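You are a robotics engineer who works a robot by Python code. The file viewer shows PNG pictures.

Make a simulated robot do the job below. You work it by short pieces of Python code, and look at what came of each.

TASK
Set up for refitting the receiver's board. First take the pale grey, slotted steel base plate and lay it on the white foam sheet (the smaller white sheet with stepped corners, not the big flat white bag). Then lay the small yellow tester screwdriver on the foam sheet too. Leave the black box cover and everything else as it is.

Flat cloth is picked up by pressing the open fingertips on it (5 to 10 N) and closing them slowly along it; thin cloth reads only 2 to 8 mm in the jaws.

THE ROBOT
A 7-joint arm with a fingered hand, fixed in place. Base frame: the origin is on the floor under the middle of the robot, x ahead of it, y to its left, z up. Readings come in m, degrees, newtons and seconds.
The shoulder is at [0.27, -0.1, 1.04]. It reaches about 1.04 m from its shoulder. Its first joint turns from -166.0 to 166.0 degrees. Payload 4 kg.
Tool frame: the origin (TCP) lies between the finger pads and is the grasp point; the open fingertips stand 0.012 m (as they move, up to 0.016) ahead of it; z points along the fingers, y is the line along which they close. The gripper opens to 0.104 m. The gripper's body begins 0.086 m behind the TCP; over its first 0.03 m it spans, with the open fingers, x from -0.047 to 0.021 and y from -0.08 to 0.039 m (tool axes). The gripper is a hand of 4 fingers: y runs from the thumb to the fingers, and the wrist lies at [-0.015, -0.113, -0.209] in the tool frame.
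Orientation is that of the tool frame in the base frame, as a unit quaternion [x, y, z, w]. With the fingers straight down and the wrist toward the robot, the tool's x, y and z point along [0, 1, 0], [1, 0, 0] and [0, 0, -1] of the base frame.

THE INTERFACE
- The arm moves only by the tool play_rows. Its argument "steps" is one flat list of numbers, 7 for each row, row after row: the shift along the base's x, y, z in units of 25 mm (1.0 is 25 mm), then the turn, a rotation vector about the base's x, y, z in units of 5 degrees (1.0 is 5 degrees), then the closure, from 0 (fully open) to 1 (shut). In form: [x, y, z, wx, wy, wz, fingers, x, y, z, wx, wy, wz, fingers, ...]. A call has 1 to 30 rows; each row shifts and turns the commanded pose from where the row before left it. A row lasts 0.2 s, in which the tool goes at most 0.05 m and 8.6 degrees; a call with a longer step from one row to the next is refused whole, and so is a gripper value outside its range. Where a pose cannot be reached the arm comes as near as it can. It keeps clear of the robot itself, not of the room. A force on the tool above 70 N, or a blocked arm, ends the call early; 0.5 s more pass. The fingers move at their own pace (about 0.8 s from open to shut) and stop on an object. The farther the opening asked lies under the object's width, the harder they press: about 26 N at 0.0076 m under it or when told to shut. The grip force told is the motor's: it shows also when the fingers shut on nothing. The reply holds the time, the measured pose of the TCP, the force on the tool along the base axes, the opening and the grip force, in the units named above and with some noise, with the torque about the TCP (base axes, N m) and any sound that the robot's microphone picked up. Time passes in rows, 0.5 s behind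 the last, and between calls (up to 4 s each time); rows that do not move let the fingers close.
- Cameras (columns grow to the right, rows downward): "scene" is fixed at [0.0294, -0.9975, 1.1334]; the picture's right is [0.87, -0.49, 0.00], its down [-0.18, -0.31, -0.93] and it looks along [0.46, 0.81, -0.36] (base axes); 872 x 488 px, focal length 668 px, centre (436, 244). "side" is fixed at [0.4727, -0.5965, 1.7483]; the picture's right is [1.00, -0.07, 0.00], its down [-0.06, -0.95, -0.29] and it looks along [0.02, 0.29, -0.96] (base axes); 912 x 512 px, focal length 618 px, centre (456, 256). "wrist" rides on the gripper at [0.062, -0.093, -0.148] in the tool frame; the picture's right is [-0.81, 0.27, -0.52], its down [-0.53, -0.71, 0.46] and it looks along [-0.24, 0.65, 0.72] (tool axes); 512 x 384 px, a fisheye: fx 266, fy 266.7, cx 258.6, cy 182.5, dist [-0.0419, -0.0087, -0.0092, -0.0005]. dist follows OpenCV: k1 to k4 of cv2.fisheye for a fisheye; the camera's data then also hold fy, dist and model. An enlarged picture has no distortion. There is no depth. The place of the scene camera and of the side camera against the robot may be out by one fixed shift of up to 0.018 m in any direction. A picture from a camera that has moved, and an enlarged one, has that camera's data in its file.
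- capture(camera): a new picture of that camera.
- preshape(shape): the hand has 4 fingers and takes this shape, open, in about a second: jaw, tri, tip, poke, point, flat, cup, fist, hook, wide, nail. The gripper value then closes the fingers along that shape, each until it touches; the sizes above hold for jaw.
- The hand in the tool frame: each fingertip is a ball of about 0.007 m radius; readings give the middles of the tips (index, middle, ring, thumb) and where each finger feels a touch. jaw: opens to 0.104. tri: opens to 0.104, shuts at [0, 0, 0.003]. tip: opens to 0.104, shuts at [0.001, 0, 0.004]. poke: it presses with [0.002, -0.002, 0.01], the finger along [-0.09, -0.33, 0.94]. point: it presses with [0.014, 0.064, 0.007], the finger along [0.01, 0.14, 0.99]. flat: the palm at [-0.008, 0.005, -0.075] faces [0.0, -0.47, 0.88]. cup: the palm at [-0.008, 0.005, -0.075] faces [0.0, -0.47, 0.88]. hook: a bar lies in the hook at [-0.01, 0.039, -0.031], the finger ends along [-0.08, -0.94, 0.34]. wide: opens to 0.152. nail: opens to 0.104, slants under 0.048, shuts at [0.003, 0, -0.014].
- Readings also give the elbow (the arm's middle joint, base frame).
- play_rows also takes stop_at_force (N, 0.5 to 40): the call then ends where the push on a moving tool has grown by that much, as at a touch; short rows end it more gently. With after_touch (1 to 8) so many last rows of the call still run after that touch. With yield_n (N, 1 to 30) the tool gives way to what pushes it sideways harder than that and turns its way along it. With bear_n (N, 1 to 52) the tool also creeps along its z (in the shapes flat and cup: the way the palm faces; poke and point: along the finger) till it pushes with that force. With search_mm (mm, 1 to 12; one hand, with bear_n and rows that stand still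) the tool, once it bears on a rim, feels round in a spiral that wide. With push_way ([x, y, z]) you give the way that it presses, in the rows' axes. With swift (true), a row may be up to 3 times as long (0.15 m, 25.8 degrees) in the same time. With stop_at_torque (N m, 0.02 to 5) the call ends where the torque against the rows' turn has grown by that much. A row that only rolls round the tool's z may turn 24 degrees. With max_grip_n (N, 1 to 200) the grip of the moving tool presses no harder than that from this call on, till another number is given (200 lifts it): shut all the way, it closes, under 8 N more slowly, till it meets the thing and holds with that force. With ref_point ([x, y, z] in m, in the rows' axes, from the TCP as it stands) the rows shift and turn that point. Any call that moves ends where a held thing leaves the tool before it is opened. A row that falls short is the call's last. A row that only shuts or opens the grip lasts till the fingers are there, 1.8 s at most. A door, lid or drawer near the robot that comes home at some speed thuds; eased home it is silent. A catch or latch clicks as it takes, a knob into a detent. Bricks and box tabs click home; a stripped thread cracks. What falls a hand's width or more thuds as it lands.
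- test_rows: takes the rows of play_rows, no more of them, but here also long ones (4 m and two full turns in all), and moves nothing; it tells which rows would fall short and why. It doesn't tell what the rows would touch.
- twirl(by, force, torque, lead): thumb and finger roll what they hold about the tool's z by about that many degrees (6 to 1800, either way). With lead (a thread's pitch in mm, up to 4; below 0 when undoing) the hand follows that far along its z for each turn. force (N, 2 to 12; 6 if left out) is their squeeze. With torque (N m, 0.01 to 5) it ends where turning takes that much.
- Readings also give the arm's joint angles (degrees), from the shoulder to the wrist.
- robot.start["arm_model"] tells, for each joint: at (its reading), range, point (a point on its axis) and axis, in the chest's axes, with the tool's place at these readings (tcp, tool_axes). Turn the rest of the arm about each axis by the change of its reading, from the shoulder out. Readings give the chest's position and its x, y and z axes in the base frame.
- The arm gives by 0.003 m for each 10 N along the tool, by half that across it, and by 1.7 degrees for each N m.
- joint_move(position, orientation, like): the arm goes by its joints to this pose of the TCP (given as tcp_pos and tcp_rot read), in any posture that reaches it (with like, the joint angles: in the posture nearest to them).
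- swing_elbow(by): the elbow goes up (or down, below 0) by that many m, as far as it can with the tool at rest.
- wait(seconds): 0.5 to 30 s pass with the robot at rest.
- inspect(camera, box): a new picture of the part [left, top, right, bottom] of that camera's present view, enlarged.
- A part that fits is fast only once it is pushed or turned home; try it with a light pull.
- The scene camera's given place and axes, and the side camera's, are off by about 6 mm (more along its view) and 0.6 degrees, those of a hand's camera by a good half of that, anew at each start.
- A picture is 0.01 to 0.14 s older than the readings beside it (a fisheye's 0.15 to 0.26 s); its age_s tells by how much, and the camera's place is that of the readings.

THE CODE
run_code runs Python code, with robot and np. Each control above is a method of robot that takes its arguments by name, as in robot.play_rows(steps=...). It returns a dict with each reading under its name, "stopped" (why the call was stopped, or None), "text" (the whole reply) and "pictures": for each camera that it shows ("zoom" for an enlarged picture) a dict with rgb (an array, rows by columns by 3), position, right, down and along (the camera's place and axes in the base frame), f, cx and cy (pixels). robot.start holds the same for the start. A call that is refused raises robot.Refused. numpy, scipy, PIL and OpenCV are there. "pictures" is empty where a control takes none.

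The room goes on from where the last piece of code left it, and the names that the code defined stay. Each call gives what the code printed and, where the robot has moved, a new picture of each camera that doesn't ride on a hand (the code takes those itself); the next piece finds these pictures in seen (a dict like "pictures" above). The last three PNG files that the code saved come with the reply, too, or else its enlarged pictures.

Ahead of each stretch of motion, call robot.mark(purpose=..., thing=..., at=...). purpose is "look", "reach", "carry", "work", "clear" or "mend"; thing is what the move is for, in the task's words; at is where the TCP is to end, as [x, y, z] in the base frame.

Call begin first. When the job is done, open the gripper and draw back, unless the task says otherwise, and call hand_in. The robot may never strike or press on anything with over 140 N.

Request:
begin()

```text
The code runs in /workdir/runs/start0.
clock: 0.0
tcp_pos: [0.352, -0.4394, 0.9512]
tcp_rot: [0.707, 0.707, -0.001, -0.001]
force: [-0.4, 0.1, -0.2]
torque: [0.02, -0.03, -0.01]
gripper_width: 0.1035
gripper_force: 0.1
shape: jaw
fingertips: [[0.0062, 0.0581, 0.0024], [-0.0115, 0.0582, 0.0047], [-0.0285, 0.0587, 0.0002], [0.0007, -0.0586, 0.0017]]
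joint angles: [92.9, 9.6, -2.6, 136.3, 50.9, 51.3, -134.5]
elbow: [0.2655, -0.2101, 1.4499]
chest position: [0.2715, -0.0012, 1.0394]
chest axes: [[1.0, 0.0, -0.0012], [0.0, 1.0, 0.0016], [0.0012, -0.0016, 1.0]]
at 0 s; pictures: scene, side
```

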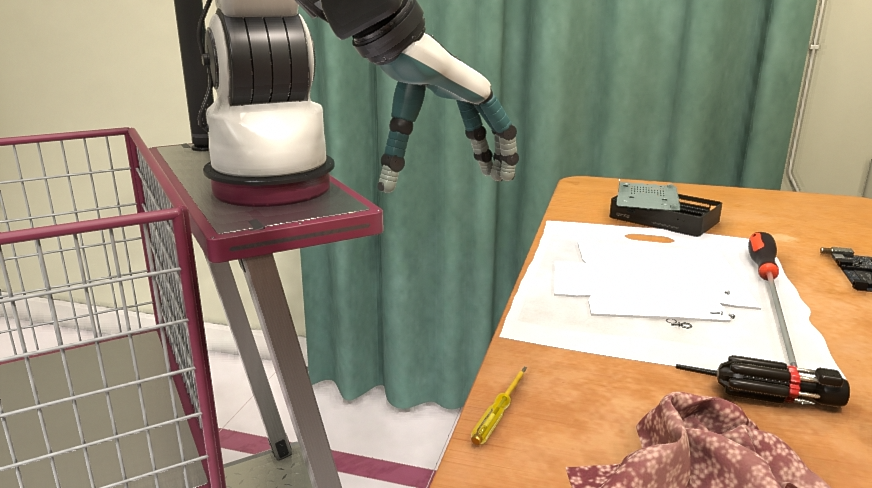

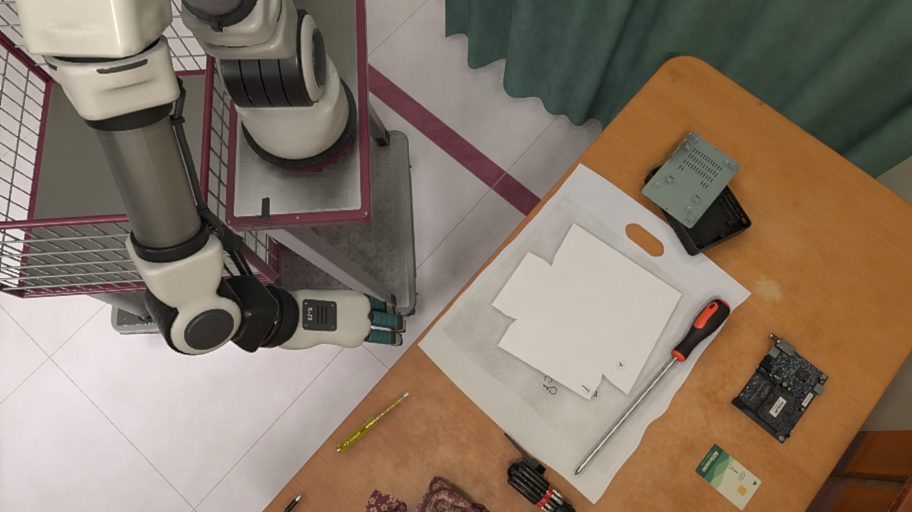

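```python
import numpy as np, cv2
from PIL import Image
print({k:(v if k!='pictures' else list(v.keys())) for k,v in robot.start.items()})
for c,p in robot.start['pictures'].items():
    print(c,{k:v for k,v in p.items() if k!='rgb'})
z1=robot.inspect(camera='side',box=[620,110,780,270])
z2=robot.inspect(camera='scene',box=[590,160,740,250])
print({k:v for k,v in z1['pictures']['zoom'].items() if k!='rgb'}, z1['pictures']['zoom']['rgb'].shape)
print({k:v for k,v in z2['pictures']['zoom'].items() if k!='rgb'}, z2['pictures']['zoom']['rgb'].shape)
```

```text
{'stopped': None, 'text': 'clock: 0.0\ntcp_pos: [0.352, -0.4394, 0.9512]\ntcp_rot: [0.707, 0.707, -0.001, -0.001]\nforce: [-0.4, 0.1, -0.2]\ntorque: [0.02, -0.03, -0.01]\ngripper_width: 0.1035\ngripper_force: 0.1\nshape: jaw\nfingertips: [[0.0062, 0.0581, 0.0024], [-0.0115, 0.0582, 0.0047], [-0.0285, 0.0587, 0.0002], [0.0007, -0.0586, 0.0017]]\njoint angles: [92.9, 9.6, -2.6, 136.3, 50.9, 51.3, -134.5]\nelbow: [0.2655, -0.2101, 1.4499]\nchest position: [0.2715, -0.0012, 1.0394]\nchest axes: [[1.0, 0.0, -0.0012], [0.0, 1.0, 0.0016], [0.0012, -0.0016, 1.0]]', 'clock': 0.0, 'tcp_pos': [0.352, -0.4394, 0.9512], 'tcp_rot': [0.707, 0.707, -0.001, -0.001], 'force': [-0.4, 0.1, -0.2], 'torque': [0.02, -0.03, -0.01], 'gripper_width': 0.1035, 'gripper_force': 0.1, 'shape': 'jaw', 'fingertips': [[0.0062, 0.0581, 0.0024], [-0.0115, 0.0582, 0.0047], [-0.0285, 0.0587, 0.0002], [0.0007, -0.0586, 0.0017]], 'joint angles': [92.9, 9.6, -2.6, 136.3, 50.9, 51.3, -134.5], 'elbow': [0.2655, -0.2101, 1.4499], 'chest position': [0.2715, -0.0012, 1.0394], 'chest axes': [[1.0, 0.0, -0.0012], [0.0, 1.0, 0.0016], [0.0012, -0.0016, 1.0]], 'pictures': ['scene', 'wrist', 'side'], 'arm_model': {'at': [92.94, 9.63, -2.63, 136.31, 50.87, 51.29, -134.5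], 'range': [[-164.0, 164.0], [-84.0, 118.0], [-147.0, 147.0], [2.0, 147.0], [-164.0, 164.0], [-115.0, 115.0], [-172.0, 172.0]], 'point': [[-0.0011, -0.0986, -0.1428], [-0.0013, -0.0984, 0.0012], [-0.0025, -0.1194, 0.1266], [-0.0093, -0.2079, 0.4127], [-0.0195, -0.3081, 0.3356], [-0.0346, -0.4508, 0.124], [0.0076, -0.4509, 0.0681]], 'axis': [[0.0012, -0.0016, -1.0], [0.9987, -0.0513, 0.0013], [-0.0098, -0.1656, 0.9862], [0.9953, -0.0964, -0.0063], [-0.0593, -0.5583, -0.8275], [0.5689, -0.7001, 0.4315], [0.603, -0.0017, -0.7977]], 'slides': [False, False, False, False, False, False, False], 'tcp': [0.0791, -0.4362, -0.0851], 'tool_axes': [[0.0, 1.0, -0.0021], [1.0, 0.0, 0.0015], [0.0015, -0.0021, -1.0]]}}
scene {'position': array([ 0.0294, -0.9975,  1.1334]), 'right': array([ 0.8693, -0.4943,  0.    ]), 'down': array([-0.176 , -0.3095, -0.9345]), 'along': array([ 0.4619,  0.8124, -0.356 ]), 'f': 667.9, 'cx': 436.0, 'cy': 244.0, 'age_s': 0.098}
wrist {'position': array([ 0.2578, -0.3771,  1.0999]), 'right': array([ 0.2747, -0.811 ,  0.5165]), 'down': array([-0.714 , -0.5318, -0.4554]), 'along': array([ 0.6441, -0.2438, -0.7251]), 'f': 266.0, 'cx': 258.6, 'cy': 182.5, 'fy': 266.7, 'dist': array([-0.0419, -0.0087, -0.0092, -0.0005]), 'model': 'fisheye', 'age_s': 0.172}
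side {'position': array([ 0.4727, -0.5965,  1.7483]), 'right': array([ 0.9978, -0.0665,  0.    ]), 'down': array([-0.0636, -0.9546, -0.2912]), 'along': array([ 0.0194,  0.2905, -0.9567]), 'f': 618.5, 'cx': 456.0, 'cy': 256.0, 'age_s': 0.104}
{'position': array([ 0.4727, -0.5965,  1.7483]), 'right': array([ 0.9978, -0.0665,  0.    ]), 'down': array([-0.0636, -0.9546, -0.2912]), 'along': array([ 0.0194,  0.2905, -0.9567]), 'f': 1979.3, 'cx': -324.8, 'cy': 467.2, 'age_s': 0.104} (512, 912, 3)
{'position': array([ 0.0294, -0.9975,  1.1334]), 'right': array([ 0.8693, -0.4943,  0.    ]), 'down': array([-0.176 , -0.3095, -0.9345]), 'along': array([ 0.4619,  0.8124, -0.356 ]), 'f': 3621.7, 'cx': -805.7, 'cy': 455.5, 'age_s': 0.098} (488, 872, 3)
at 0 s; pictures: 002_zoom.png, 003_zoom.png
```

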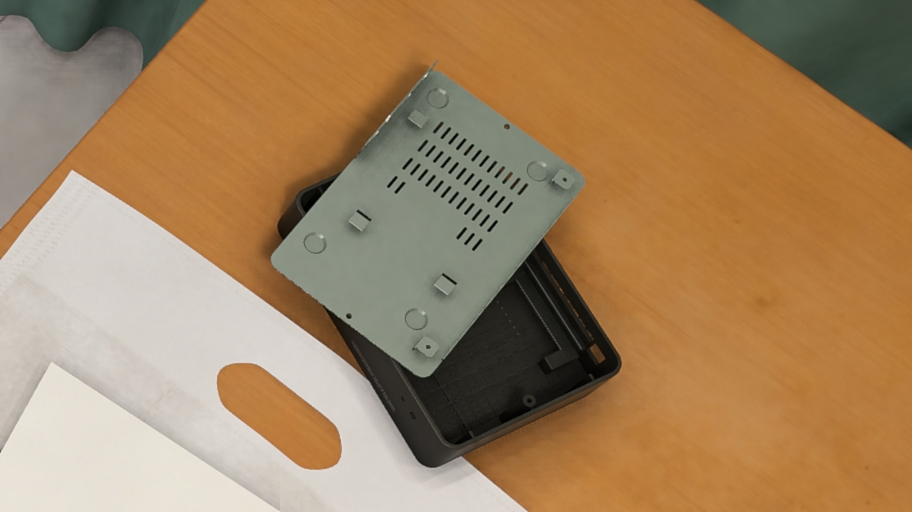

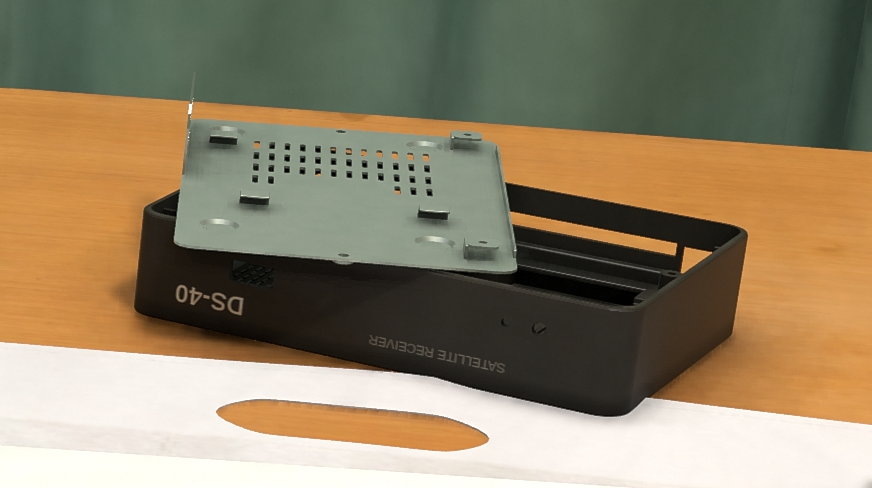

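```python
Z={}
def zoom(name,cam,box):
    r=robot.inspect(camera=cam,box=box); p=r['pictures']['zoom']; Z[name]=p
    Image.fromarray(p['rgb']).save(name+'.png'); return p
zoom('s_plate','side',[635,125,755,235])
zoom('c_plate','scene',[600,165,700,225])
p=robot.capture(camera='wrist')['pictures']['wrist']; Image.fromarray(p['rgb']).save('w0.png')
```

```text
at 0 s; pictures: s_plate.png, c_plate.png, w0.png
```

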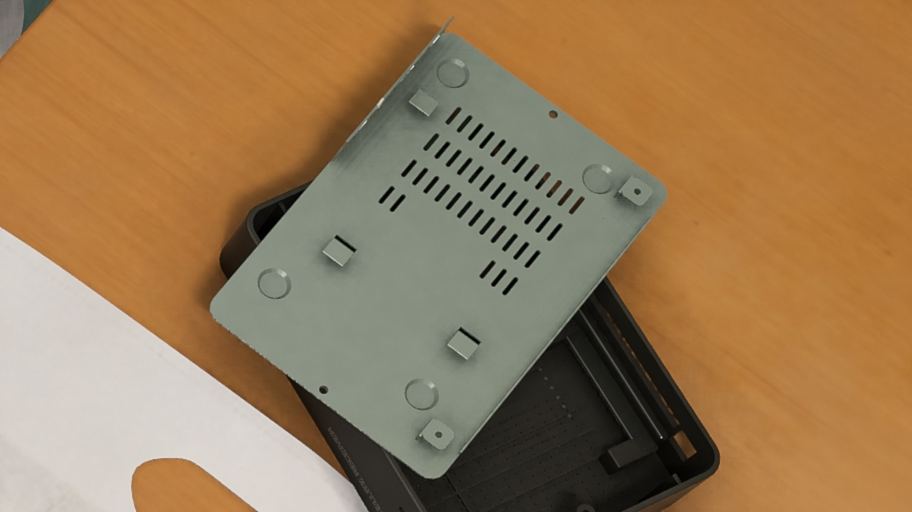

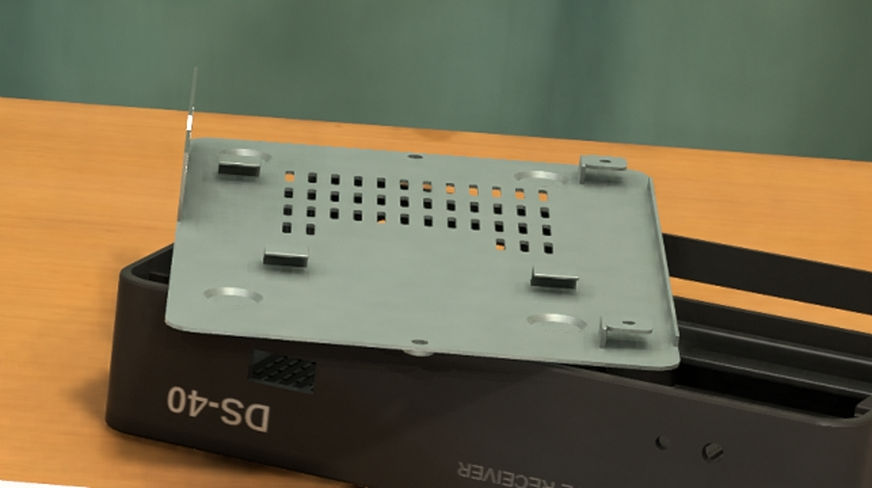

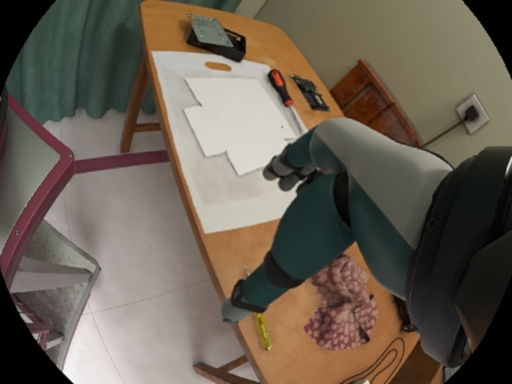

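```python
zoom('s_test','side',[320,380,430,465])
zoom('c_test','scene',[440,355,570,455])
zoom('s_foam','side',[470,205,720,420])
```

```text
at 0 s; pictures: s_test.png, c_test.png, s_foam.png
```

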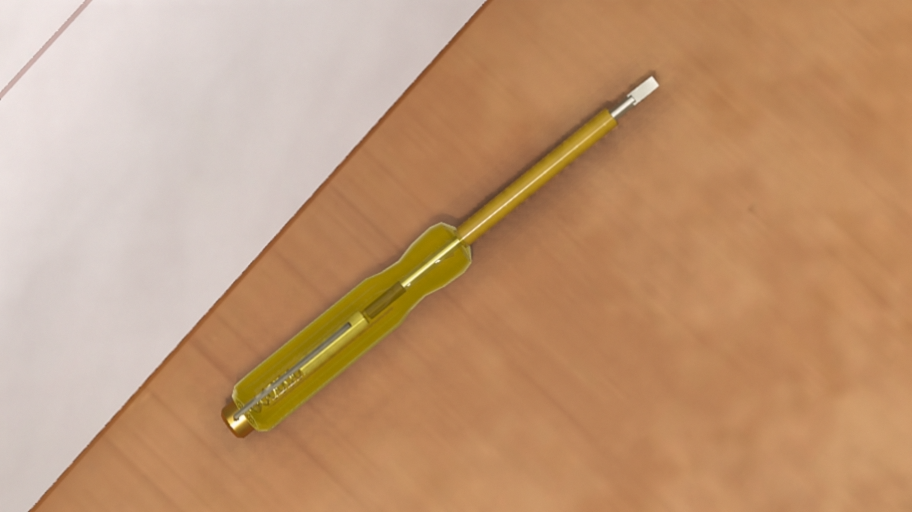

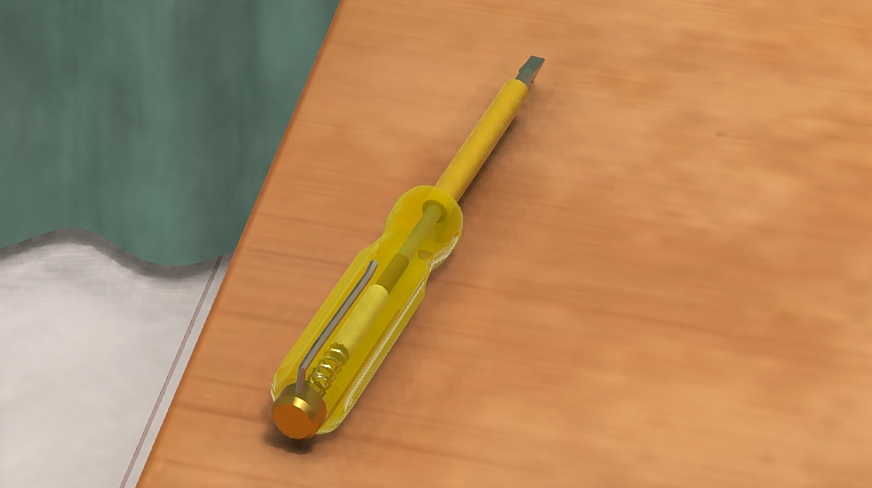

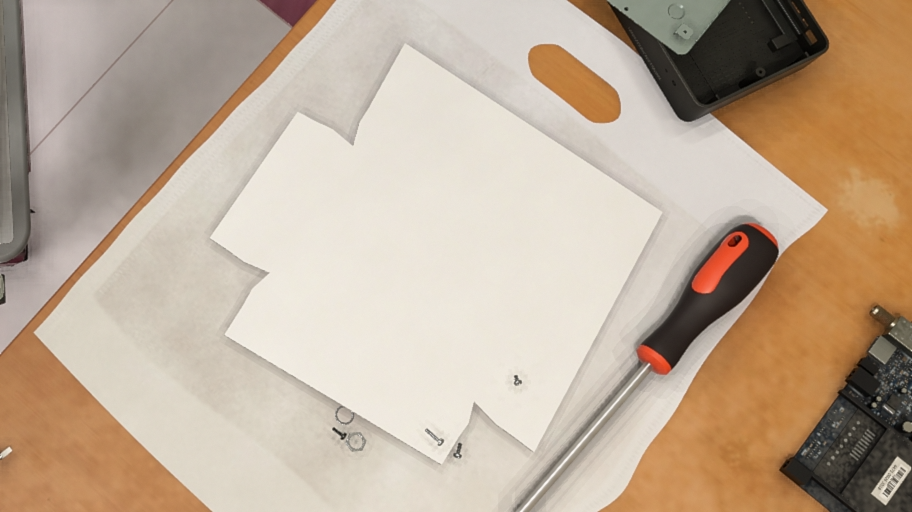

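```python
def ray(p,u,v):
    if p.get('model')=='fisheye':
        K=np.array([[p['f'],0,p['cx']],[0,p['fy'],p['cy']],[0,0,1.]])
        x,y=cv2.fisheye.undistortPoints(np.array([[[u,v]]],float),K,np.array(p['dist'],float))[0,0]
    else:
        x=(u-p['cx'])/p['f']; y=(v-p['cy'])/p['f']
    d=x*np.array(p['right'])+y*np.array(p['down'])+np.array(p['along'])
    return np.array(p['position'],float), d/np.linalg.norm(d)
def tri(*obs):
    A=np.zeros((3,3));b=np.zeros(3);R=[]
    for p,u,v in obs:
        o,d=ray(p,u,v);M=np.eye(3)-np.outer(d,d);A+=M;b+=M@o;R.append((o,M))
    x=np.linalg.solve(A,b)
    return x,[np.round(M@(x-o)*1000,1) for o,M in R]
def onz(p,u,v,z):
    o,d=ray(p,u,v);return o+d*(z-o[2])/d[2]
def proj(p,X):
    d=np.array(X)-p['position']; c=np.array([d@p['right'],d@p['down'],d@p['along']])
    if p.get('model')=='fisheye':
        K=np.array([[p['f'],0,p['cx']],[0,p['fy'],p['cy']],[0,0,1.]])
        return cv2.fisheye.distortPoints(np.array([[c[:2]/c[2]]]),K,np.array(p['dist'],float))[0,0]
    return np.array([p['cx']+p['f']*c[0]/c[2],p['cy']+p['f']*c[1]/c[2]])
np.set_printoptions(precision=4,suppress=True)
S,C=Z['s_plate'],Z['c_plate']
for n,a,b in [('holefar',(553,114),(415,156)),('holenear',(323,390),(420,342)),('tabfar',(637,191),(605,161)),('tabnear',(438,434),(629,323)),('flangetop',(452,18),(196,68)),
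  ('d1',(453,73),(245,155)),('d2',(598,179),(540,177)),('d3',(274,284),(233,295)),('d4',(421,394),(556,321))]:
    print(n,*tri((S,*a),(C,*b)))
S,C=Z['s_test'],Z['c_test']
for n,a,b in [('tip',(655,80),(538,58)),('cap',(231,424),(295,420)),('sleeve',(609,119),(516,86)),('neck',(464,236),(441,200))]:
    print(n,*tri((S,*a),(C,*b)))
zoom('c_foam','scene',[530,210,800,350])
```

```text
holefar [ 0.9474 -0.1549  0.7999] [array([ 4.5, -5. , -0.1]), array([-4.5,  5. ,  0.1])]
holenear [ 0.8459 -0.255   0.7995] [array([ 3.9, -4.4, -0.1]), array([-3.9,  4.4,  0.1])]
tabfar [ 0.9697 -0.1889  0.8038] [array([ 4.3, -5.1,  0. ]), array([-4.3,  5.1, -0. ])]
tabnear [ 0.8818 -0.2756  0.8035] [array([ 3.9, -4.7,  0.1]), array([-3.9,  4.7, -0.1])]
flangetop [ 0.9092 -0.1232  0.8181] [array([ 4.5, -4.7, -0.3]), array([-4.5,  4.7,  0.3])]
d1 [ 0.9138 -0.1362  0.8003] [array([ 4.5, -4.8, -0.3]), array([-4.5,  4.8,  0.3])]
d2 [ 0.9585 -0.1814  0.7999] [array([ 4.2, -4.9, -0. ]), array([-4.2,  4.9,  0. ])]
d3 [ 0.8349 -0.2139  0.8002] [array([ 4. , -4.3, -0.2]), array([-4. ,  4.3,  0.2])]
d4 [ 0.88   -0.2589  0.7997] [array([ 3.9, -4.5,  0. ]), array([-3.9,  4.5, -0. ])]
tip [ 0.4058 -0.5181  0.768 ] [array([ 2.3, -2. , -0.3]), array([-2.3,  2. ,  0.3])]
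cap [ 0.2955 -0.5951  0.7675] [array([ 1.9, -1.6, -0.3]), array([-1.9,  1.6,  0.3])]
sleeve [ 0.3936 -0.5271  0.7696] [array([ 2.1, -1.9, -0.3]), array([-2.1,  1.9,  0.3])]
neck [ 0.3557 -0.5537  0.7696] [array([ 2.2, -1.9, -0.4]), array([-2.2,  1.9,  0.4])]
at 0 s; pictures: c_foam.png
```

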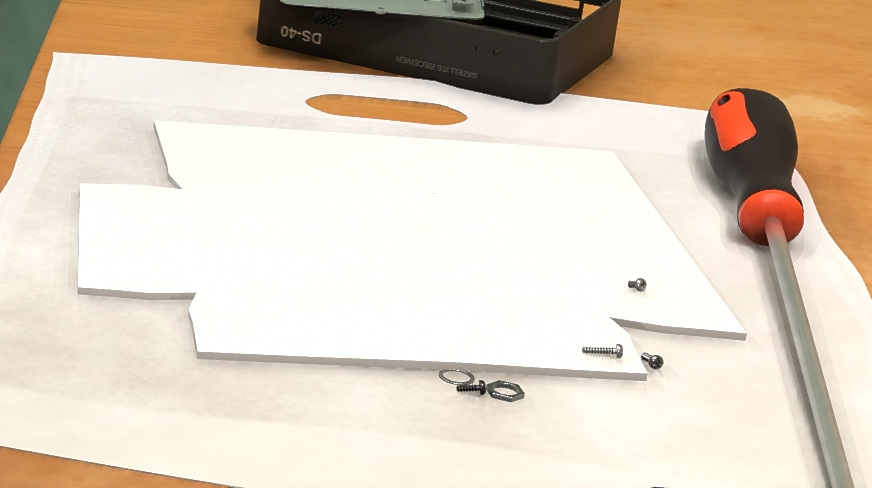

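```python
zoom('w_plate','wrist',[175,5,255,65])
zoom('w_foam','wrist',[170,55,330,185])
zoom('w_test','wrist',[215,260,315,360])
for k in ['w_plate','w_foam','w_test']: print({a:b for a,b in Z[k].items() if a!='rgb'})
```

```text
{'position': array([ 0.2578, -0.3771,  1.0999]), 'right': array([ 0.2747, -0.811 ,  0.5165]), 'down': array([-0.714 , -0.5318, -0.4554]), 'along': array([ 0.6441, -0.2438, -0.7251]), 'f': 1315.0, 'cx': 530.9, 'cy': 1131.6, 'age_s': 0.172}
{'position': array([ 0.2578, -0.3771,  1.0999]), 'right': array([ 0.2747, -0.811 ,  0.5165]), 'down': array([-0.714 , -0.5318, -0.4554]), 'along': array([ 0.6441, -0.2438, -0.7251]), 'f': 743.0, 'cx': 285.6, 'cy': 457.1, 'age_s': 0.172}
{'position': array([ 0.2578, -0.3771,  1.0999]), 'right': array([ 0.2747, -0.811 ,  0.5165]), 'down': array([-0.714 , -0.5318, -0.4554]), 'along': array([ 0.6441, -0.2438, -0.7251]), 'f': 967.2, 'cx': 225.9, 'cy': -290.7, 'age_s': 0.172}
at 0 s; pictures: w_plate.png, w_foam.png, w_test.png
```

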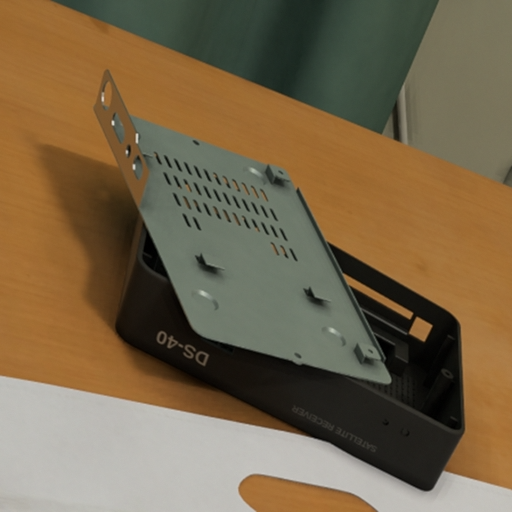

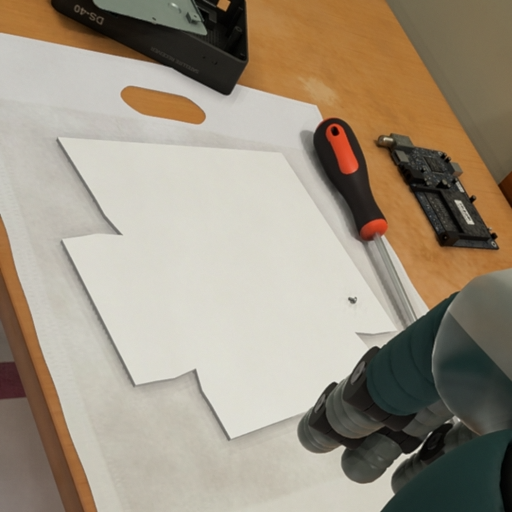

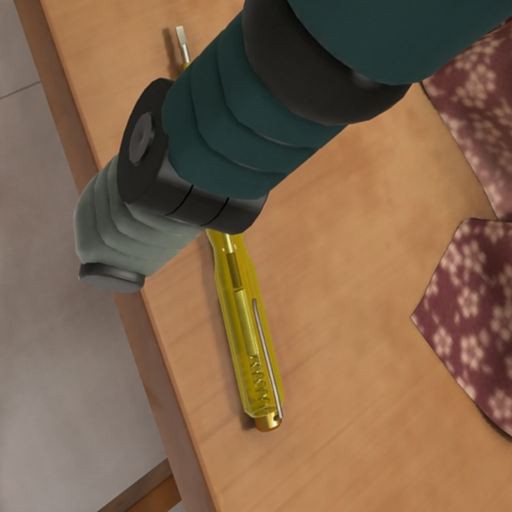

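```python
zoom('c_hand','scene',[365,100,535,200])
zoom('s_hand','side',[340,280,440,365])
zoom('w_flange','wrist',[183,6,223,46])
from scipy.spatial.transform import Rotation as Rot
R0=Rot.from_quat(robot.start['tcp_rot']); P0=np.array(robot.start['tcp_pos'])
for t in robot.start['fingertips']:
    X=P0+R0.apply(t); print(X, proj(Z['c_hand'],X), proj(Z['s_hand'],X), proj(Z['w_foam'],X), proj(Z['w_test'],X))
```

```text
[ 0.4101 -0.4332  0.9486] [609.8287 381.476 ] [516.831  227.2066] [316.4806 423.4901] [ 266.0988 -334.4517]
[ 0.4102 -0.4509  0.9463] [656.5203 411.2878] [521.4618 309.4992] [358.7465 458.3288] [ 321.1184 -289.1005]
[ 0.4107 -0.4679  0.9508] [706.0102 409.3972] [525.2807 384.1505] [411.1543 479.8477] [ 389.3402 -261.0882]
[ 0.2934 -0.4387  0.9497] [130.2271 460.2028] [-21.483  286.6038] [195.2527 840.3381] [108.2904 208.1801]
at 0 s; pictures: c_hand.png, s_hand.png, w_flange.png
```

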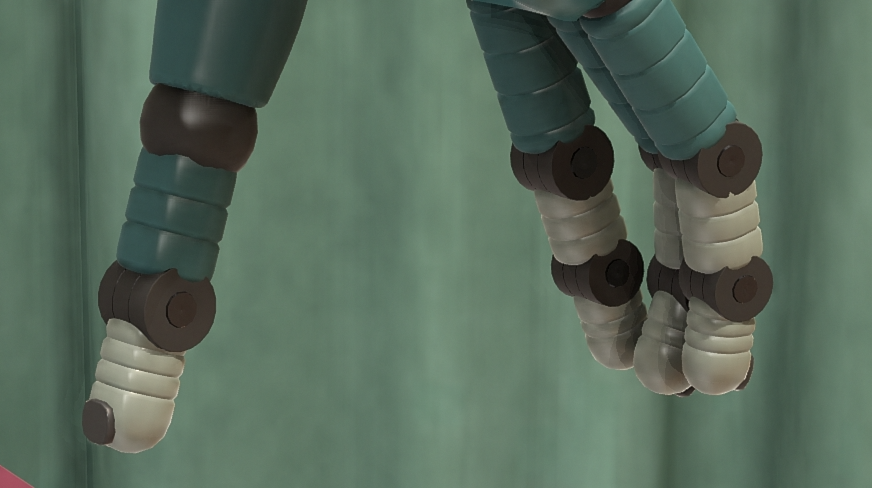

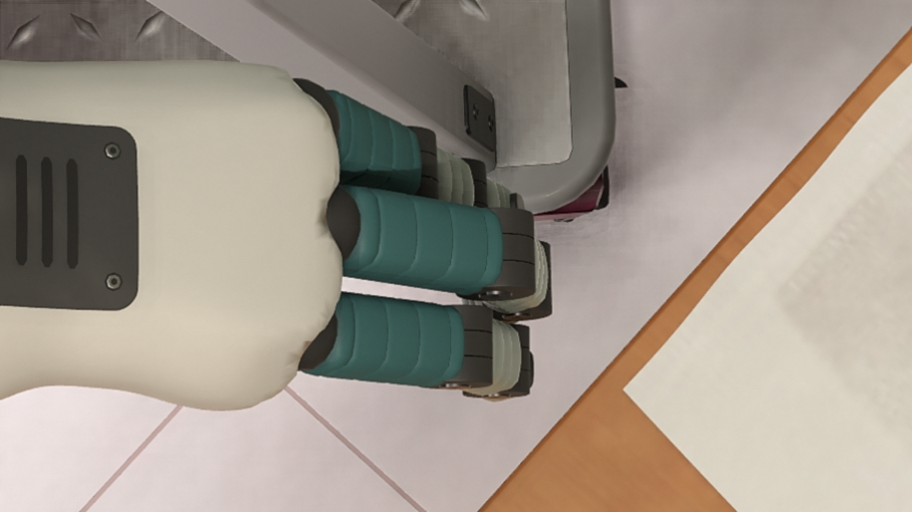

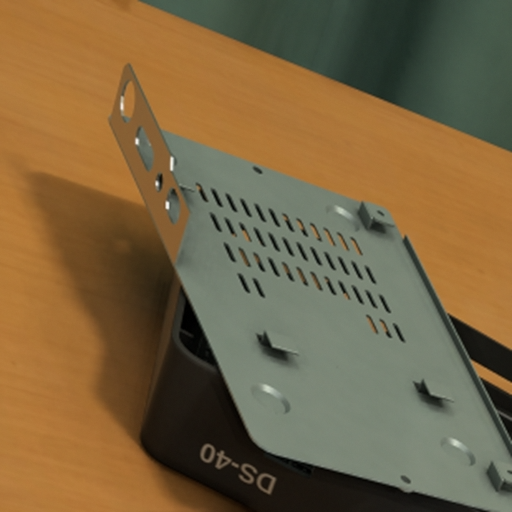

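```python
from scipy.optimize import least_squares
camof=lambda k:{'s':'side','c':'scene','w':'wrist'}[k[0]]
OBS={
'holefar':[('s_plate',553,114),('c_plate',415,156),('w_flange',257.5,170),('w_plate',195.5,142.5)],
'holenear':[('s_plate',323,390),('c_plate',420,342),('w_flange',406,479.5),('w_plate',297.5,355.5)],
'tabfar':[('s_plate',637,191),('c_plate',605,161),('w_flange',381,213)],
'tabnear':[('s_plate',438,434),('c_plate',629,323),('w_plate',369,351)],
'flangetop':[('s_plate',452,18),('c_plate',196,68),('w_flange',128,64)],
'd3':[('s_plate',274,284),('c_plate',233,295),('w_flange',271,399)],
'd4':[('s_plate',421,394),('c_plate',556,321),('w_flange',458,451)],
'd2':[('s_plate',598,179),('c_plate',540,177),('w_flange',343,217)],
'tip':[('s_test',656,80),('c_test',538,57),('w_test',179.5,27)],
'cap':[('s_test',231,424),('c_test',295,420),('w_test',269,426)],
'f1':[('s_foam',405,43),('c_foam',154,121),('w_foam',58,137)],
'f2':[('s_foam',662,211),('c_foam',615,152),('w_foam',282,153)],
'f3':[('s_foam',533,450),('c_foam',746,334),('w_foam',397,331)],
'f4':[('s_foam',474,402),('c_foam',610,317),('w_foam',356,332)],
'f5':[('s_foam',442,464),('c_foam',646,374)],
'f6':[('s_foam',225,334),('c_foam',198,352),('w_foam',231,437)],
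'f7':[('s_foam',269,272),('c_foam',197,293),('w_foam',196,369)],
'f8':[('s_foam',211,237),('c_foam',79,288),('w_foam',136,384)],
'f9':[('s_foam',298,112),('c_foam',80,183),('w_foam',62,239)],
'f10':[('s_foam',353,146),('c_foam',182,188),('w_foam',122,234)],
'screw1':[('s_foam',517,380),('c_foam',638,285),('w_foam',352,300)],
}
FT=[P0+R0.apply(t) for t in robot.start['fingertips']]
KNOWN=[(FT[0],'c_hand',614,338,5),(FT[1],'c_hand',665,361,4),(FT[2],'c_hand',715,360,4),(FT[3],'c_hand',131,416,4),
       (FT[0],'w_foam',319,431,4),(FT[1],'w_foam',364,461,4),(FT[2],'s_hand',497,368,12)]
def corr(p,dp,dr):
    q=dict(p); Rm=Rot.from_rotvec(dr)
    q['position']=np.array(p['position'])+dp
    for a in ['right','down','along']: q[a]=Rm.apply(p[a])
    return q
def camfix(x,key,p):
    c=camof(key)
    if c=='scene': return corr(p,x[0:3]+x[3:6],x[6:9])
    if c=='side': return corr(p,x[0:3]+x[9:12],x[12:15])
    M=np.array([p['right'],p['down'],p['along']]).T   # errors in camera axes
    return corr(p,M@x[15:18],M@x[18:21])
def solve(OBS,KNOWN,extra=None):
    names=list(OBS)
    X0=np.array([tri(*[(Z[k],u,v) for k,u,v in OBS[n]])[0] for n in names])
    sig=np.r_[[.009]*3,[.004]*3,[np.radians(.4)]*3,[.004]*3,[np.radians(.4)]*3,[.0025]*3,[np.radians(.25)]*3]
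    def res(y):
        x=y[:21];X=y[21:].reshape(-1,3);r=list(x/sig)
        cams={k:camfix(x,k,Z[k]) for k in Z}
        for n,Xi in zip(names,X):
            for k,u,v in OBS[n]: r+=list((proj(cams[k],Xi)-[u,v])/1.5)
        for Xi,k,u,v,s in KNOWN: r+=list((proj(cams[k],Xi)-[u,v])/s)
        D=dict(zip(names,X))
        fz=np.array([D[n][2] for n in names if n[0]=='f' and n[1].isdigit()]); r+=list((fz-fz.mean())/0.0007)
        r.append((D['holefar'][2]-D['holenear'][2])/0.001)
        if extra: r+=extra(D)
        return np.array(r)
    s=least_squares(res,np.r_[np.zeros(21),X0.ravel()],x_scale=0.01)
    cov=np.linalg.inv(s.jac.T@s.jac); sd=np.sqrt(np.diag(cov))
    print('cost',s.cost,len(s.fun)); print(s.x[:21]/sig)
    D=dict(zip(names,s.x[21:].reshape(-1,3)))
    for n,e in zip(names,sd[21:].reshape(-1,3)): print(n,D[n],np.round(e*1000,1))
    return s.x[:21],D
xc,D=solve(OBS,KNOWN)
```

```text
cost 13.555167597599006 174
[ 0.506  -0.0684 -0.719   0.3605  0.0685  0.1904 -0.998   0.4164  1.4313
 -0.1356 -0.0989 -0.51   -0.2618 -0.2199 -0.1509 -0.3456 -0.5819 -0.9171
  0.2773 -0.2858  1.8728]
holefar [ 0.9524 -0.1498  0.784 ] [3.8 2.8 2.1]
holenear [ 0.8503 -0.2514  0.7849] [3.  2.1 1.8]
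tabfar [ 0.9747 -0.1842  0.7885] [3.9 2.7 2.1]
tabnear [ 0.8863 -0.2721  0.7892] [3.2 2.1 1.8]
flangetop [ 0.9144 -0.1174  0.8017] [3.7 2.9 2. ]
d3 [ 0.8392 -0.21    0.785 ] [3.  2.3 1.8]
d4 [ 0.8844 -0.2553  0.7852] [3.2 2.2 1.8]
d2 [ 0.9636 -0.1765  0.7844] [3.9 2.7 2.1]
tip [ 0.409  -0.5186  0.757 ] [0.9 1.  1.3]
cap [ 0.2988 -0.596   0.757 ] [0.9 1.2 1.3]
f1 [ 0.7012 -0.2553  0.7528] [2.2 1.9 1.6]
f2 [ 0.8631 -0.3898  0.7527] [3.  1.9 1.7]
f3 [ 0.7504 -0.543   0.7528] [2.3 1.5 1.6]
f4 [ 0.7158 -0.5087  0.7532] [2.1 1.4 1.6]
f5 [ 0.6891 -0.5468  0.7528] [2.  1.4 1.5]
f6 [ 0.5555 -0.4529  0.753 ] [1.4 1.1 1.5]
f7 [ 0.5891 -0.4135  0.7531] [1.5 1.2 1.5]
f8 [ 0.5515 -0.3864  0.7529] [1.4 1.2 1.5]
f9 [ 0.6199 -0.301   0.7531] [1.8 1.6 1.5]
f10 [ 0.6558 -0.3278  0.7531] [1.9 1.6 1.6]
screw1 [ 0.746  -0.4967  0.7551] [2.3 1.5 1.7]
at 0 s; pictures: none, as the robot has not moved
```

```python
CAM={k:camfix(xc,k,Z[k]) for k in Z}
S=CAM['s_plate']; zp=0.7847
# edge points on the plate in the side picture
E={'left':[(215,295),(258,245),(300,192),(335,153)],'far':[(460,38),(560,107),(660,178)],'right':[(661,205),(560,330),(450,470)],'near':[(215,320),(320,398),(425,474)]}
u=D['holefar']-D['holenear'];u[2]=0;u/=np.linalg.norm(u); v=np.array([u[1],-u[0],0])
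cen=(D['holefar']+D['holenear'])/2
print('u',u,np.degrees(np.arctan2(u[1],u[0])),'v',v,cen)
for n,pts in E.items():
    print(n,[np.round([(onz(S,*q,zp)-cen)@u,(onz(S,*q,zp)-cen)@v],4) for q in pts])
print('flangetop',(D['flangetop']-cen)@u,(D['flangetop']-cen)@v,D['flangetop'][2]-zp)
def rect(p,O,a,b,ra,rb,res=0.0001):
    A,B=np.meshgrid(np.arange(ra[0],ra[1],res),np.arange(rb[1],rb[0],-res))
    X=O+A[...,None]*a+B[...,None]*b
    d=X-p['position']; z=d@p['along']
    U=p['cx']+p['f']*(d@p['right'])/z; V=p['cy']+p['f']*(d@p['down'])/z
    return cv2.remap(p['rgb'],U.astype('f4'),V.astype('f4'),cv2.INTER_CUBIC)
vf=(D['flangetop']-cen)@v
im=rect(CAM['w_flange'],cen+v*vf,u,np.array([0,0,1.]),(-0.02,0.09),(-0.01,0.03),0.000125)
Image.fromarray(im).save('fl.png')
im=rect(S,cen*[1,1,0]+[0,0,zp],v,u,(-0.09,0.11),(-0.1,0.1),0.00025)
Image.fromarray(im).save('top.png')
```

```text
u [0.7088 0.7054 0.    ] 44.861056626057454 v [ 0.7054 -0.7088  0.    ] [ 0.9013 -0.2006  0.7844]
left [array([-0.0679, -0.0504]), array([-0.0419, -0.0503]), array([-0.0149, -0.0512]), array([ 0.0062, -0.0508])]
far [array([ 0.0747, -0.0433]), array([0.0757, 0.0004]), array([0.076 , 0.0438])]
right [array([0.0673, 0.0501]), array([0.0025, 0.0503]), array([-0.0672,  0.0513])]
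near [array([-0.0758, -0.0447]), array([-0.0753,  0.001 ]), array([-0.0742,  0.0455])]
flangetop 0.06792645756721152 -0.049757813024126685 0.017031577863086622
at 0 s; pictures: fl.png, top.png
```

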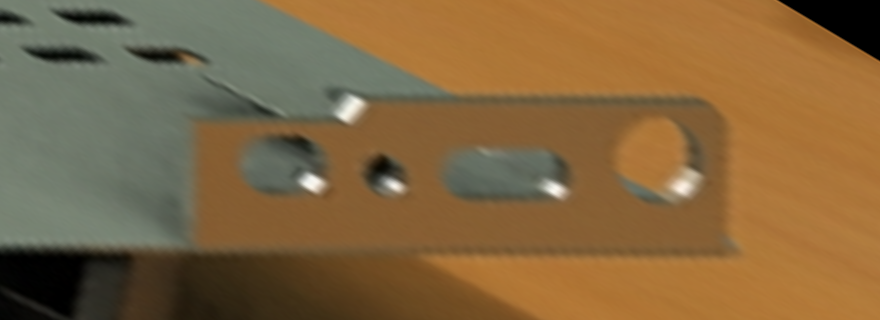

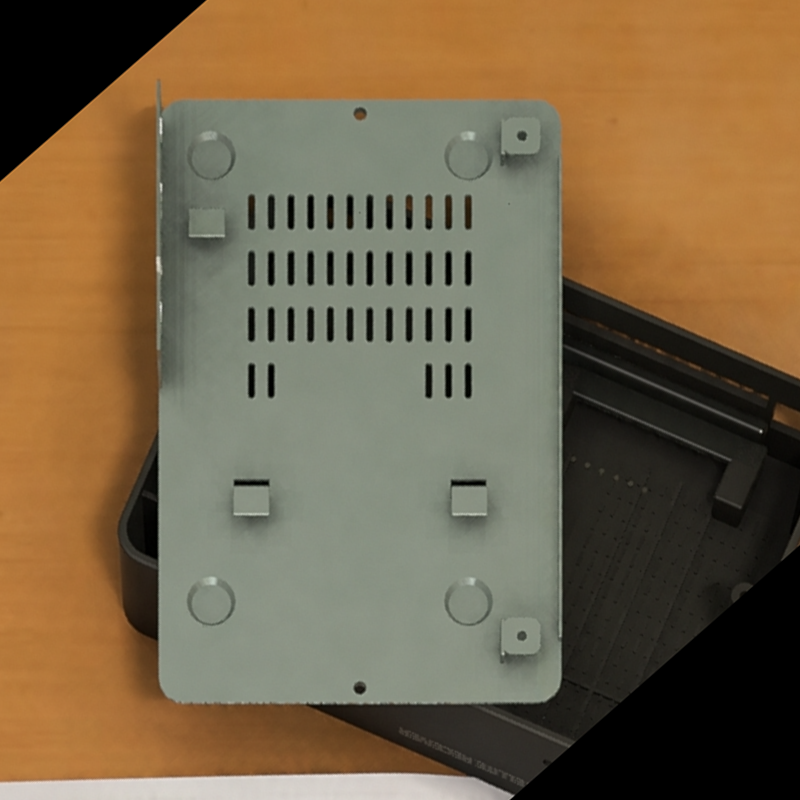

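```python
Zv=np.array([0,0,1.])
def rot_from(xdir,tilt):
    x=np.array([xdir[0],xdir[1],0.]);x/=np.linalg.norm(x);h=np.cross(x,Zv)
    t=np.radians(tilt);y=h*np.cos(t)+Zv*np.sin(t)
    return Rot.from_matrix(np.array([x,y,np.cross(x,y)]).T)
def ease(n):
    t=np.arange(1,n+1)/n; return 0.5-0.5*np.cos(np.pi*t)
def rows_from(P,R,poses):
    out=[]
    for p,r,c in poses:
        out+=list((p-P)/0.025)+list(np.degrees((r*R.inv()).as_rotvec())/5)+[float(np.clip(c,0,1))]
        P,R=p,r
    return [float(a) for a in out]
def bez(pts,s):
    pts=[np.array(p,float) for p in pts]
    while len(pts)>1: pts=[a*(1-s)+b*s for a,b in zip(pts[:-1],pts[1:])]
    return pts[0]
def path(pts,Ra,Rb,ca,cb,n,r0=0.,r1=1.):
    ss=np.linspace(0,1,400);Q=np.array([bez(pts,s) for s in ss]);L=np.r_[0,np.cumsum(np.linalg.norm(np.diff(Q,axis=0),axis=1))]
    dv=(Rb*Ra.inv()).as_rotvec();out=[]
    for e in ease(n):
        s=np.interp(e*L[-1],L,ss) if L[-1]>0 else e
        w=np.clip((e-r0)/(r1-r0),0,1)
        out.append((bez(pts,s),Rot.from_rotvec(dv*w)*Ra,ca+(cb-ca)*w))
    return out
def mx(rows):
    a=np.array(rows).reshape(-1,7);return len(a),np.linalg.norm(a[:,:3],axis=1).max()*.025,np.linalg.norm(a[:,3:6],axis=1).max()*5
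Rg=rot_from(u,10)
G=cen*[1,1,0]+Zv*(zp+0.0093)+u*0.022+v*(-0.0503)
Pg=G-Rg.apply([0,-0.0005,0.0035])
Ph=Pg+Zv*0.045
print(Pg,Rg.as_quat())
pl=path([P0,(P0+Ph)/2+Zv*0.02,Ph+Zv*0.04-0.03*u,Ph],R0,Rg,0,0.68,21)
rows1=rows_from(P0,R0,pl);print(mx(rows1))
fa=(D['f2']-D['f1'])*[1,1,0];fa/=np.linalg.norm(fa);fb=np.cross(Zv,fa)
for n in D:
    if n[0]=='f' and n[1].isdigit() or n=='screw1': print(n,(D[n]-D['f1'])@fa,(D[n]-D['f1'])@fb)
Cpl=D['f1']+fa*0.118+fb*(-0.094)
Rp=rot_from(fb,10)
Gp=Cpl+fb*0.022-fa*0.0503+Zv*0.012
ut=(D['tip']-D['cap'])*[1,1,0];ut/=np.linalg.norm(ut)
Rt=rot_from(ut,0);Pt=D['cap']+ut*0.045+Zv*0.005
Ptp=D['f1']+fa*0.025+fb*(-0.165)+Zv*0.013
allp=pl+[(Pg,Rg,.68),(Pg+Zv*.06,Rg,1),(Gp+Zv*.08,Rp,1),(Gp,Rp,1),(Gp+Zv*.06,Rp,.7),(Pt+Zv*.06,Rt,.6),(Pt,Rt,.6),(Pt+Zv*.06,Rt,1),(Ptp,rot_from(fb,0),1)]
print(robot.test_rows(steps=rows_from(P0,R0,allp))['text'])
```

```text
[ 0.8814 -0.1493  0.7975] [0.9208 0.3801 0.0333 0.0806]
(21, np.float64(0.04612157615581572), np.float64(3.453300244221618))
f1 0.0 0.0
f2 0.2104959133007758 -1.1065158031630124e-17
f3 0.2216734834769919 -0.18985645620146369
f4 0.17313419329612964 -0.18554538600224654
f5 0.17695258897706606 -0.23193418662741327
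f6 0.014179308129313752 -0.2450395904105313
f7 0.014880047210093362 -0.19329450660563857
f8 -0.03138653528391729 -0.19653932152522455
f9 -0.03337834781550653 -0.08709925785387443
f10 0.011416967957815 -0.08471454804983165
screw1 0.18868406030963966 -0.1570837022147987
would fall short: row 6, 7, 8, 9, 10, 11, 12, 13, 14, 15, 16, 17, 18, 19, 20, 21, 22, 23, 24 (row 6: joint 4 at its end (1 is at the shoulder); short by 0.009 m and 1.0 degrees; another posture of the arm reaches the last pose)
fingertips at the last pose, as now bent (base frame): [[0.662, -0.43, 0.764], [0.652, -0.443, 0.763], [0.641, -0.456, 0.767], [0.568, -0.36, 0.765]]
at 0 s; pictures: scene, side
```

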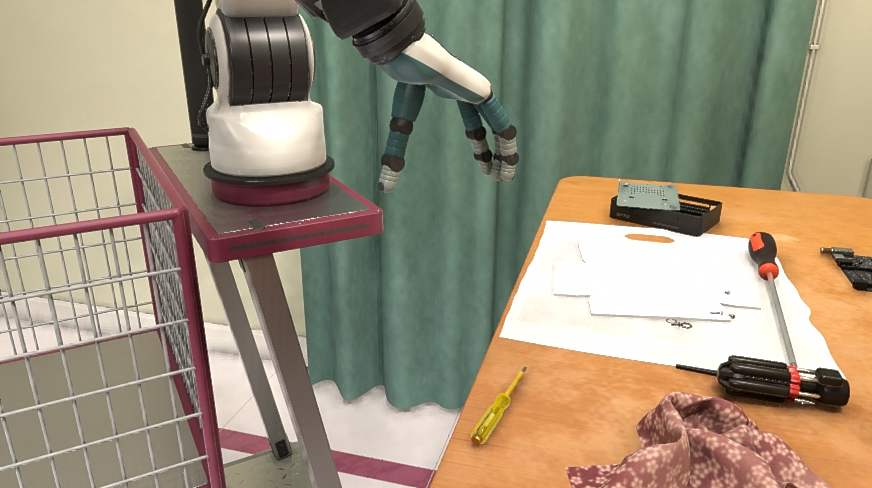

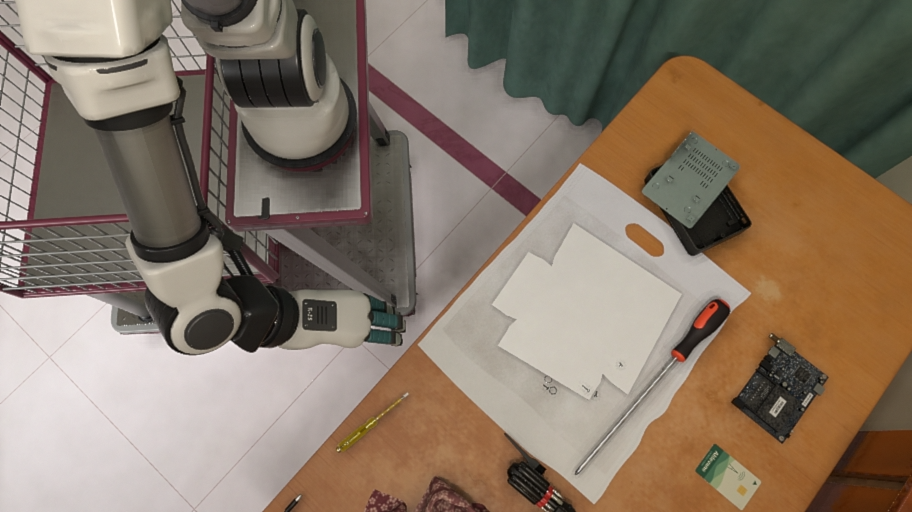

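```python
for cp in ([0.62,-0.44,0.94],[0.66,-0.40,0.93]):
    pl=path([P0,cp,Ph+Zv*0.04-0.04*u,Ph],R0,Rg,0,0.68,22,0.1,1.0)
    rows1=rows_from(P0,R0,pl);print(mx(rows1))
    allp=pl+[(Pg,Rg,.68),(Pg+Zv*.06,Rg,1),(Gp+Zv*.08,Rp,1),(Gp,Rp,1),(Gp+Zv*.06,Rp,.7),(Pt+Zv*.06,Rt,.6),(Pt,Rt,.6),(Pt+Zv*.06,Rt,1),(Ptp,rot_from(fb,0),1)]
    print(robot.test_rows(steps=rows_from(P0,R0,allp))['text'])
```

```text
(22, np.float64(0.04503695266076343), np.float64(3.6535620850070245))
Traceback (most recent call last):
  File "code10", line 6, in <module>
    print(robot.test_rows(steps=rows_from(P0,R0,allp))['text'])
          ~~~~~~~~~~~~~~~^^^^^^^^^^^^^^^^^^^^^^^^^^^^^
Refused: steps must be a list of 7 to 210 entries
at 0 s; pictures: none, as the robot has not moved
```

```python
for cp in ([0.62,-0.44,0.94],[0.66,-0.40,0.93]):
    pl=path([P0,cp,Ph+Zv*0.04-0.04*u,Ph],R0,Rg,0,0.68,21,0.1,1.0)
    rows1=rows_from(P0,R0,pl);print(mx(rows1))
    allp=pl+[(Pg,Rg,.68),(Pg+Zv*.06,Rg,1),(Gp+Zv*.08,Rp,1),(Gp,Rp,1),(Gp+Zv*.06,Rp,.7),(Pt+Zv*.06,Rt,.6),(Pt,Rt,.6),(Pt+Zv*.06,Rt,1),(Ptp,rot_from(fb,0),1)]
    print(robot.test_rows(steps=rows_from(P0,R0,allp))['text'])
```

```text
(21, np.float64(0.047297210569427775), np.float64(3.8370002713573563))
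every row is in reach
fingertips at the last pose, as now bent (base frame): [[0.662, -0.429, 0.764], [0.652, -0.443, 0.763], [0.641, -0.456, 0.767], [0.568, -0.359, 0.765]]
(21, np.float64(0.047008902208518784), np.float64(3.8370002713573563))
every row is in reach
fingertips at the last pose, as now bent (base frame): [[0.662, -0.429, 0.764], [0.652, -0.443, 0.763], [0.641, -0.456, 0.767], [0.568, -0.359, 0.765]]
at 0 s; pictures: scene, side
```

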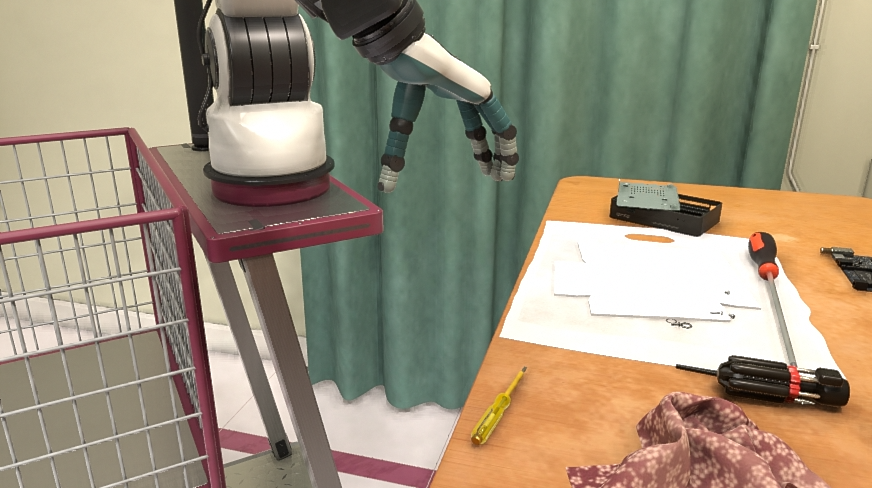

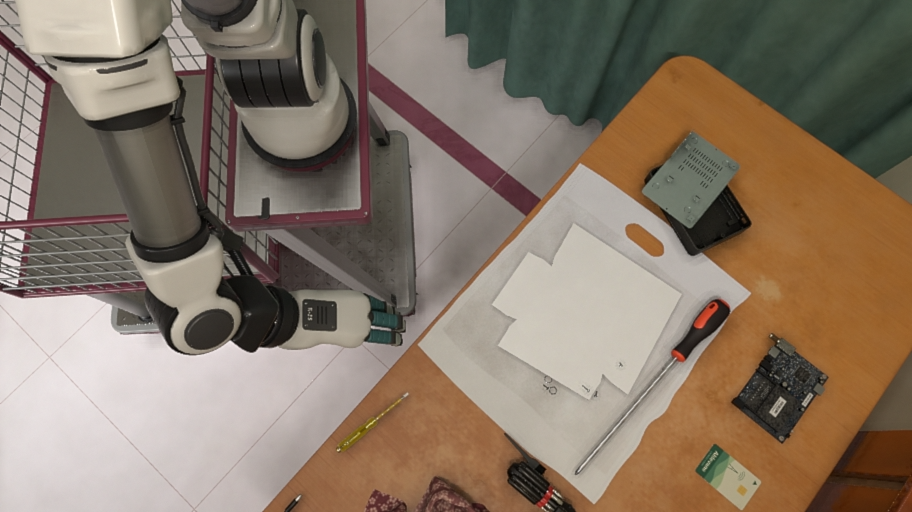

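```python
pl=path([P0,[0.62,-0.44,0.94],Ph+Zv*0.04-0.04*u,Ph],R0,Rg,0,0.68,21,0.1,1.0)
robot.mark(purpose='reach',thing='steel base plate',at=[float(a) for a in Pg])
r=robot.play_rows(steps=rows_from(P0,R0,pl)); print(r['text'])
Pc,Rc=Ph.copy(),Rg
zoom('c_h1','scene',[580,130,700,225])
zoom('s_h1','side',[620,100,760,235])
Z['w_h1']=robot.capture(camera='wrist')['pictures']['wrist'];Image.fromarray(Z['w_h1']['rgb']).resize((1024,768),Image.BICUBIC).save('w_h1.png')
```

```text
clock: 7.1
tcp_pos: [0.8788, -0.1472, 0.8426]
tcp_rot: [0.92, 0.38, 0.033, 0.084]
force: [1.1, 0.9, 0.2]
torque: [0.02, -0.02, 0.01]
gripper_width: 0.0354
gripper_force: 0.1
shape: jaw
fingertips: [[0.0061, 0.0238, 0.0043], [-0.0114, 0.0239, 0.0022], [-0.0272, 0.0238, -0.0005], [0.0003, -0.0239, 0.0032]]
joint angles: [-46.3, 53.8, -54.9, 115.7, 145.8, 1.4, -83.9]
elbow: [0.5405, 0.135, 1.2694]
joints allow a turn about the tool's z of: [300.0, -260.0]
chest position: [0.2714, 0.0001, 1.0382]
chest axes: [[1.0, 0.0, -0.0018], [0.0, 1.0, 0.0002], [0.0018, -0.0002, 1.0]]
at 7 s; pictures: scene, side, c_h1.png, s_h1.png, w_h1.png
```

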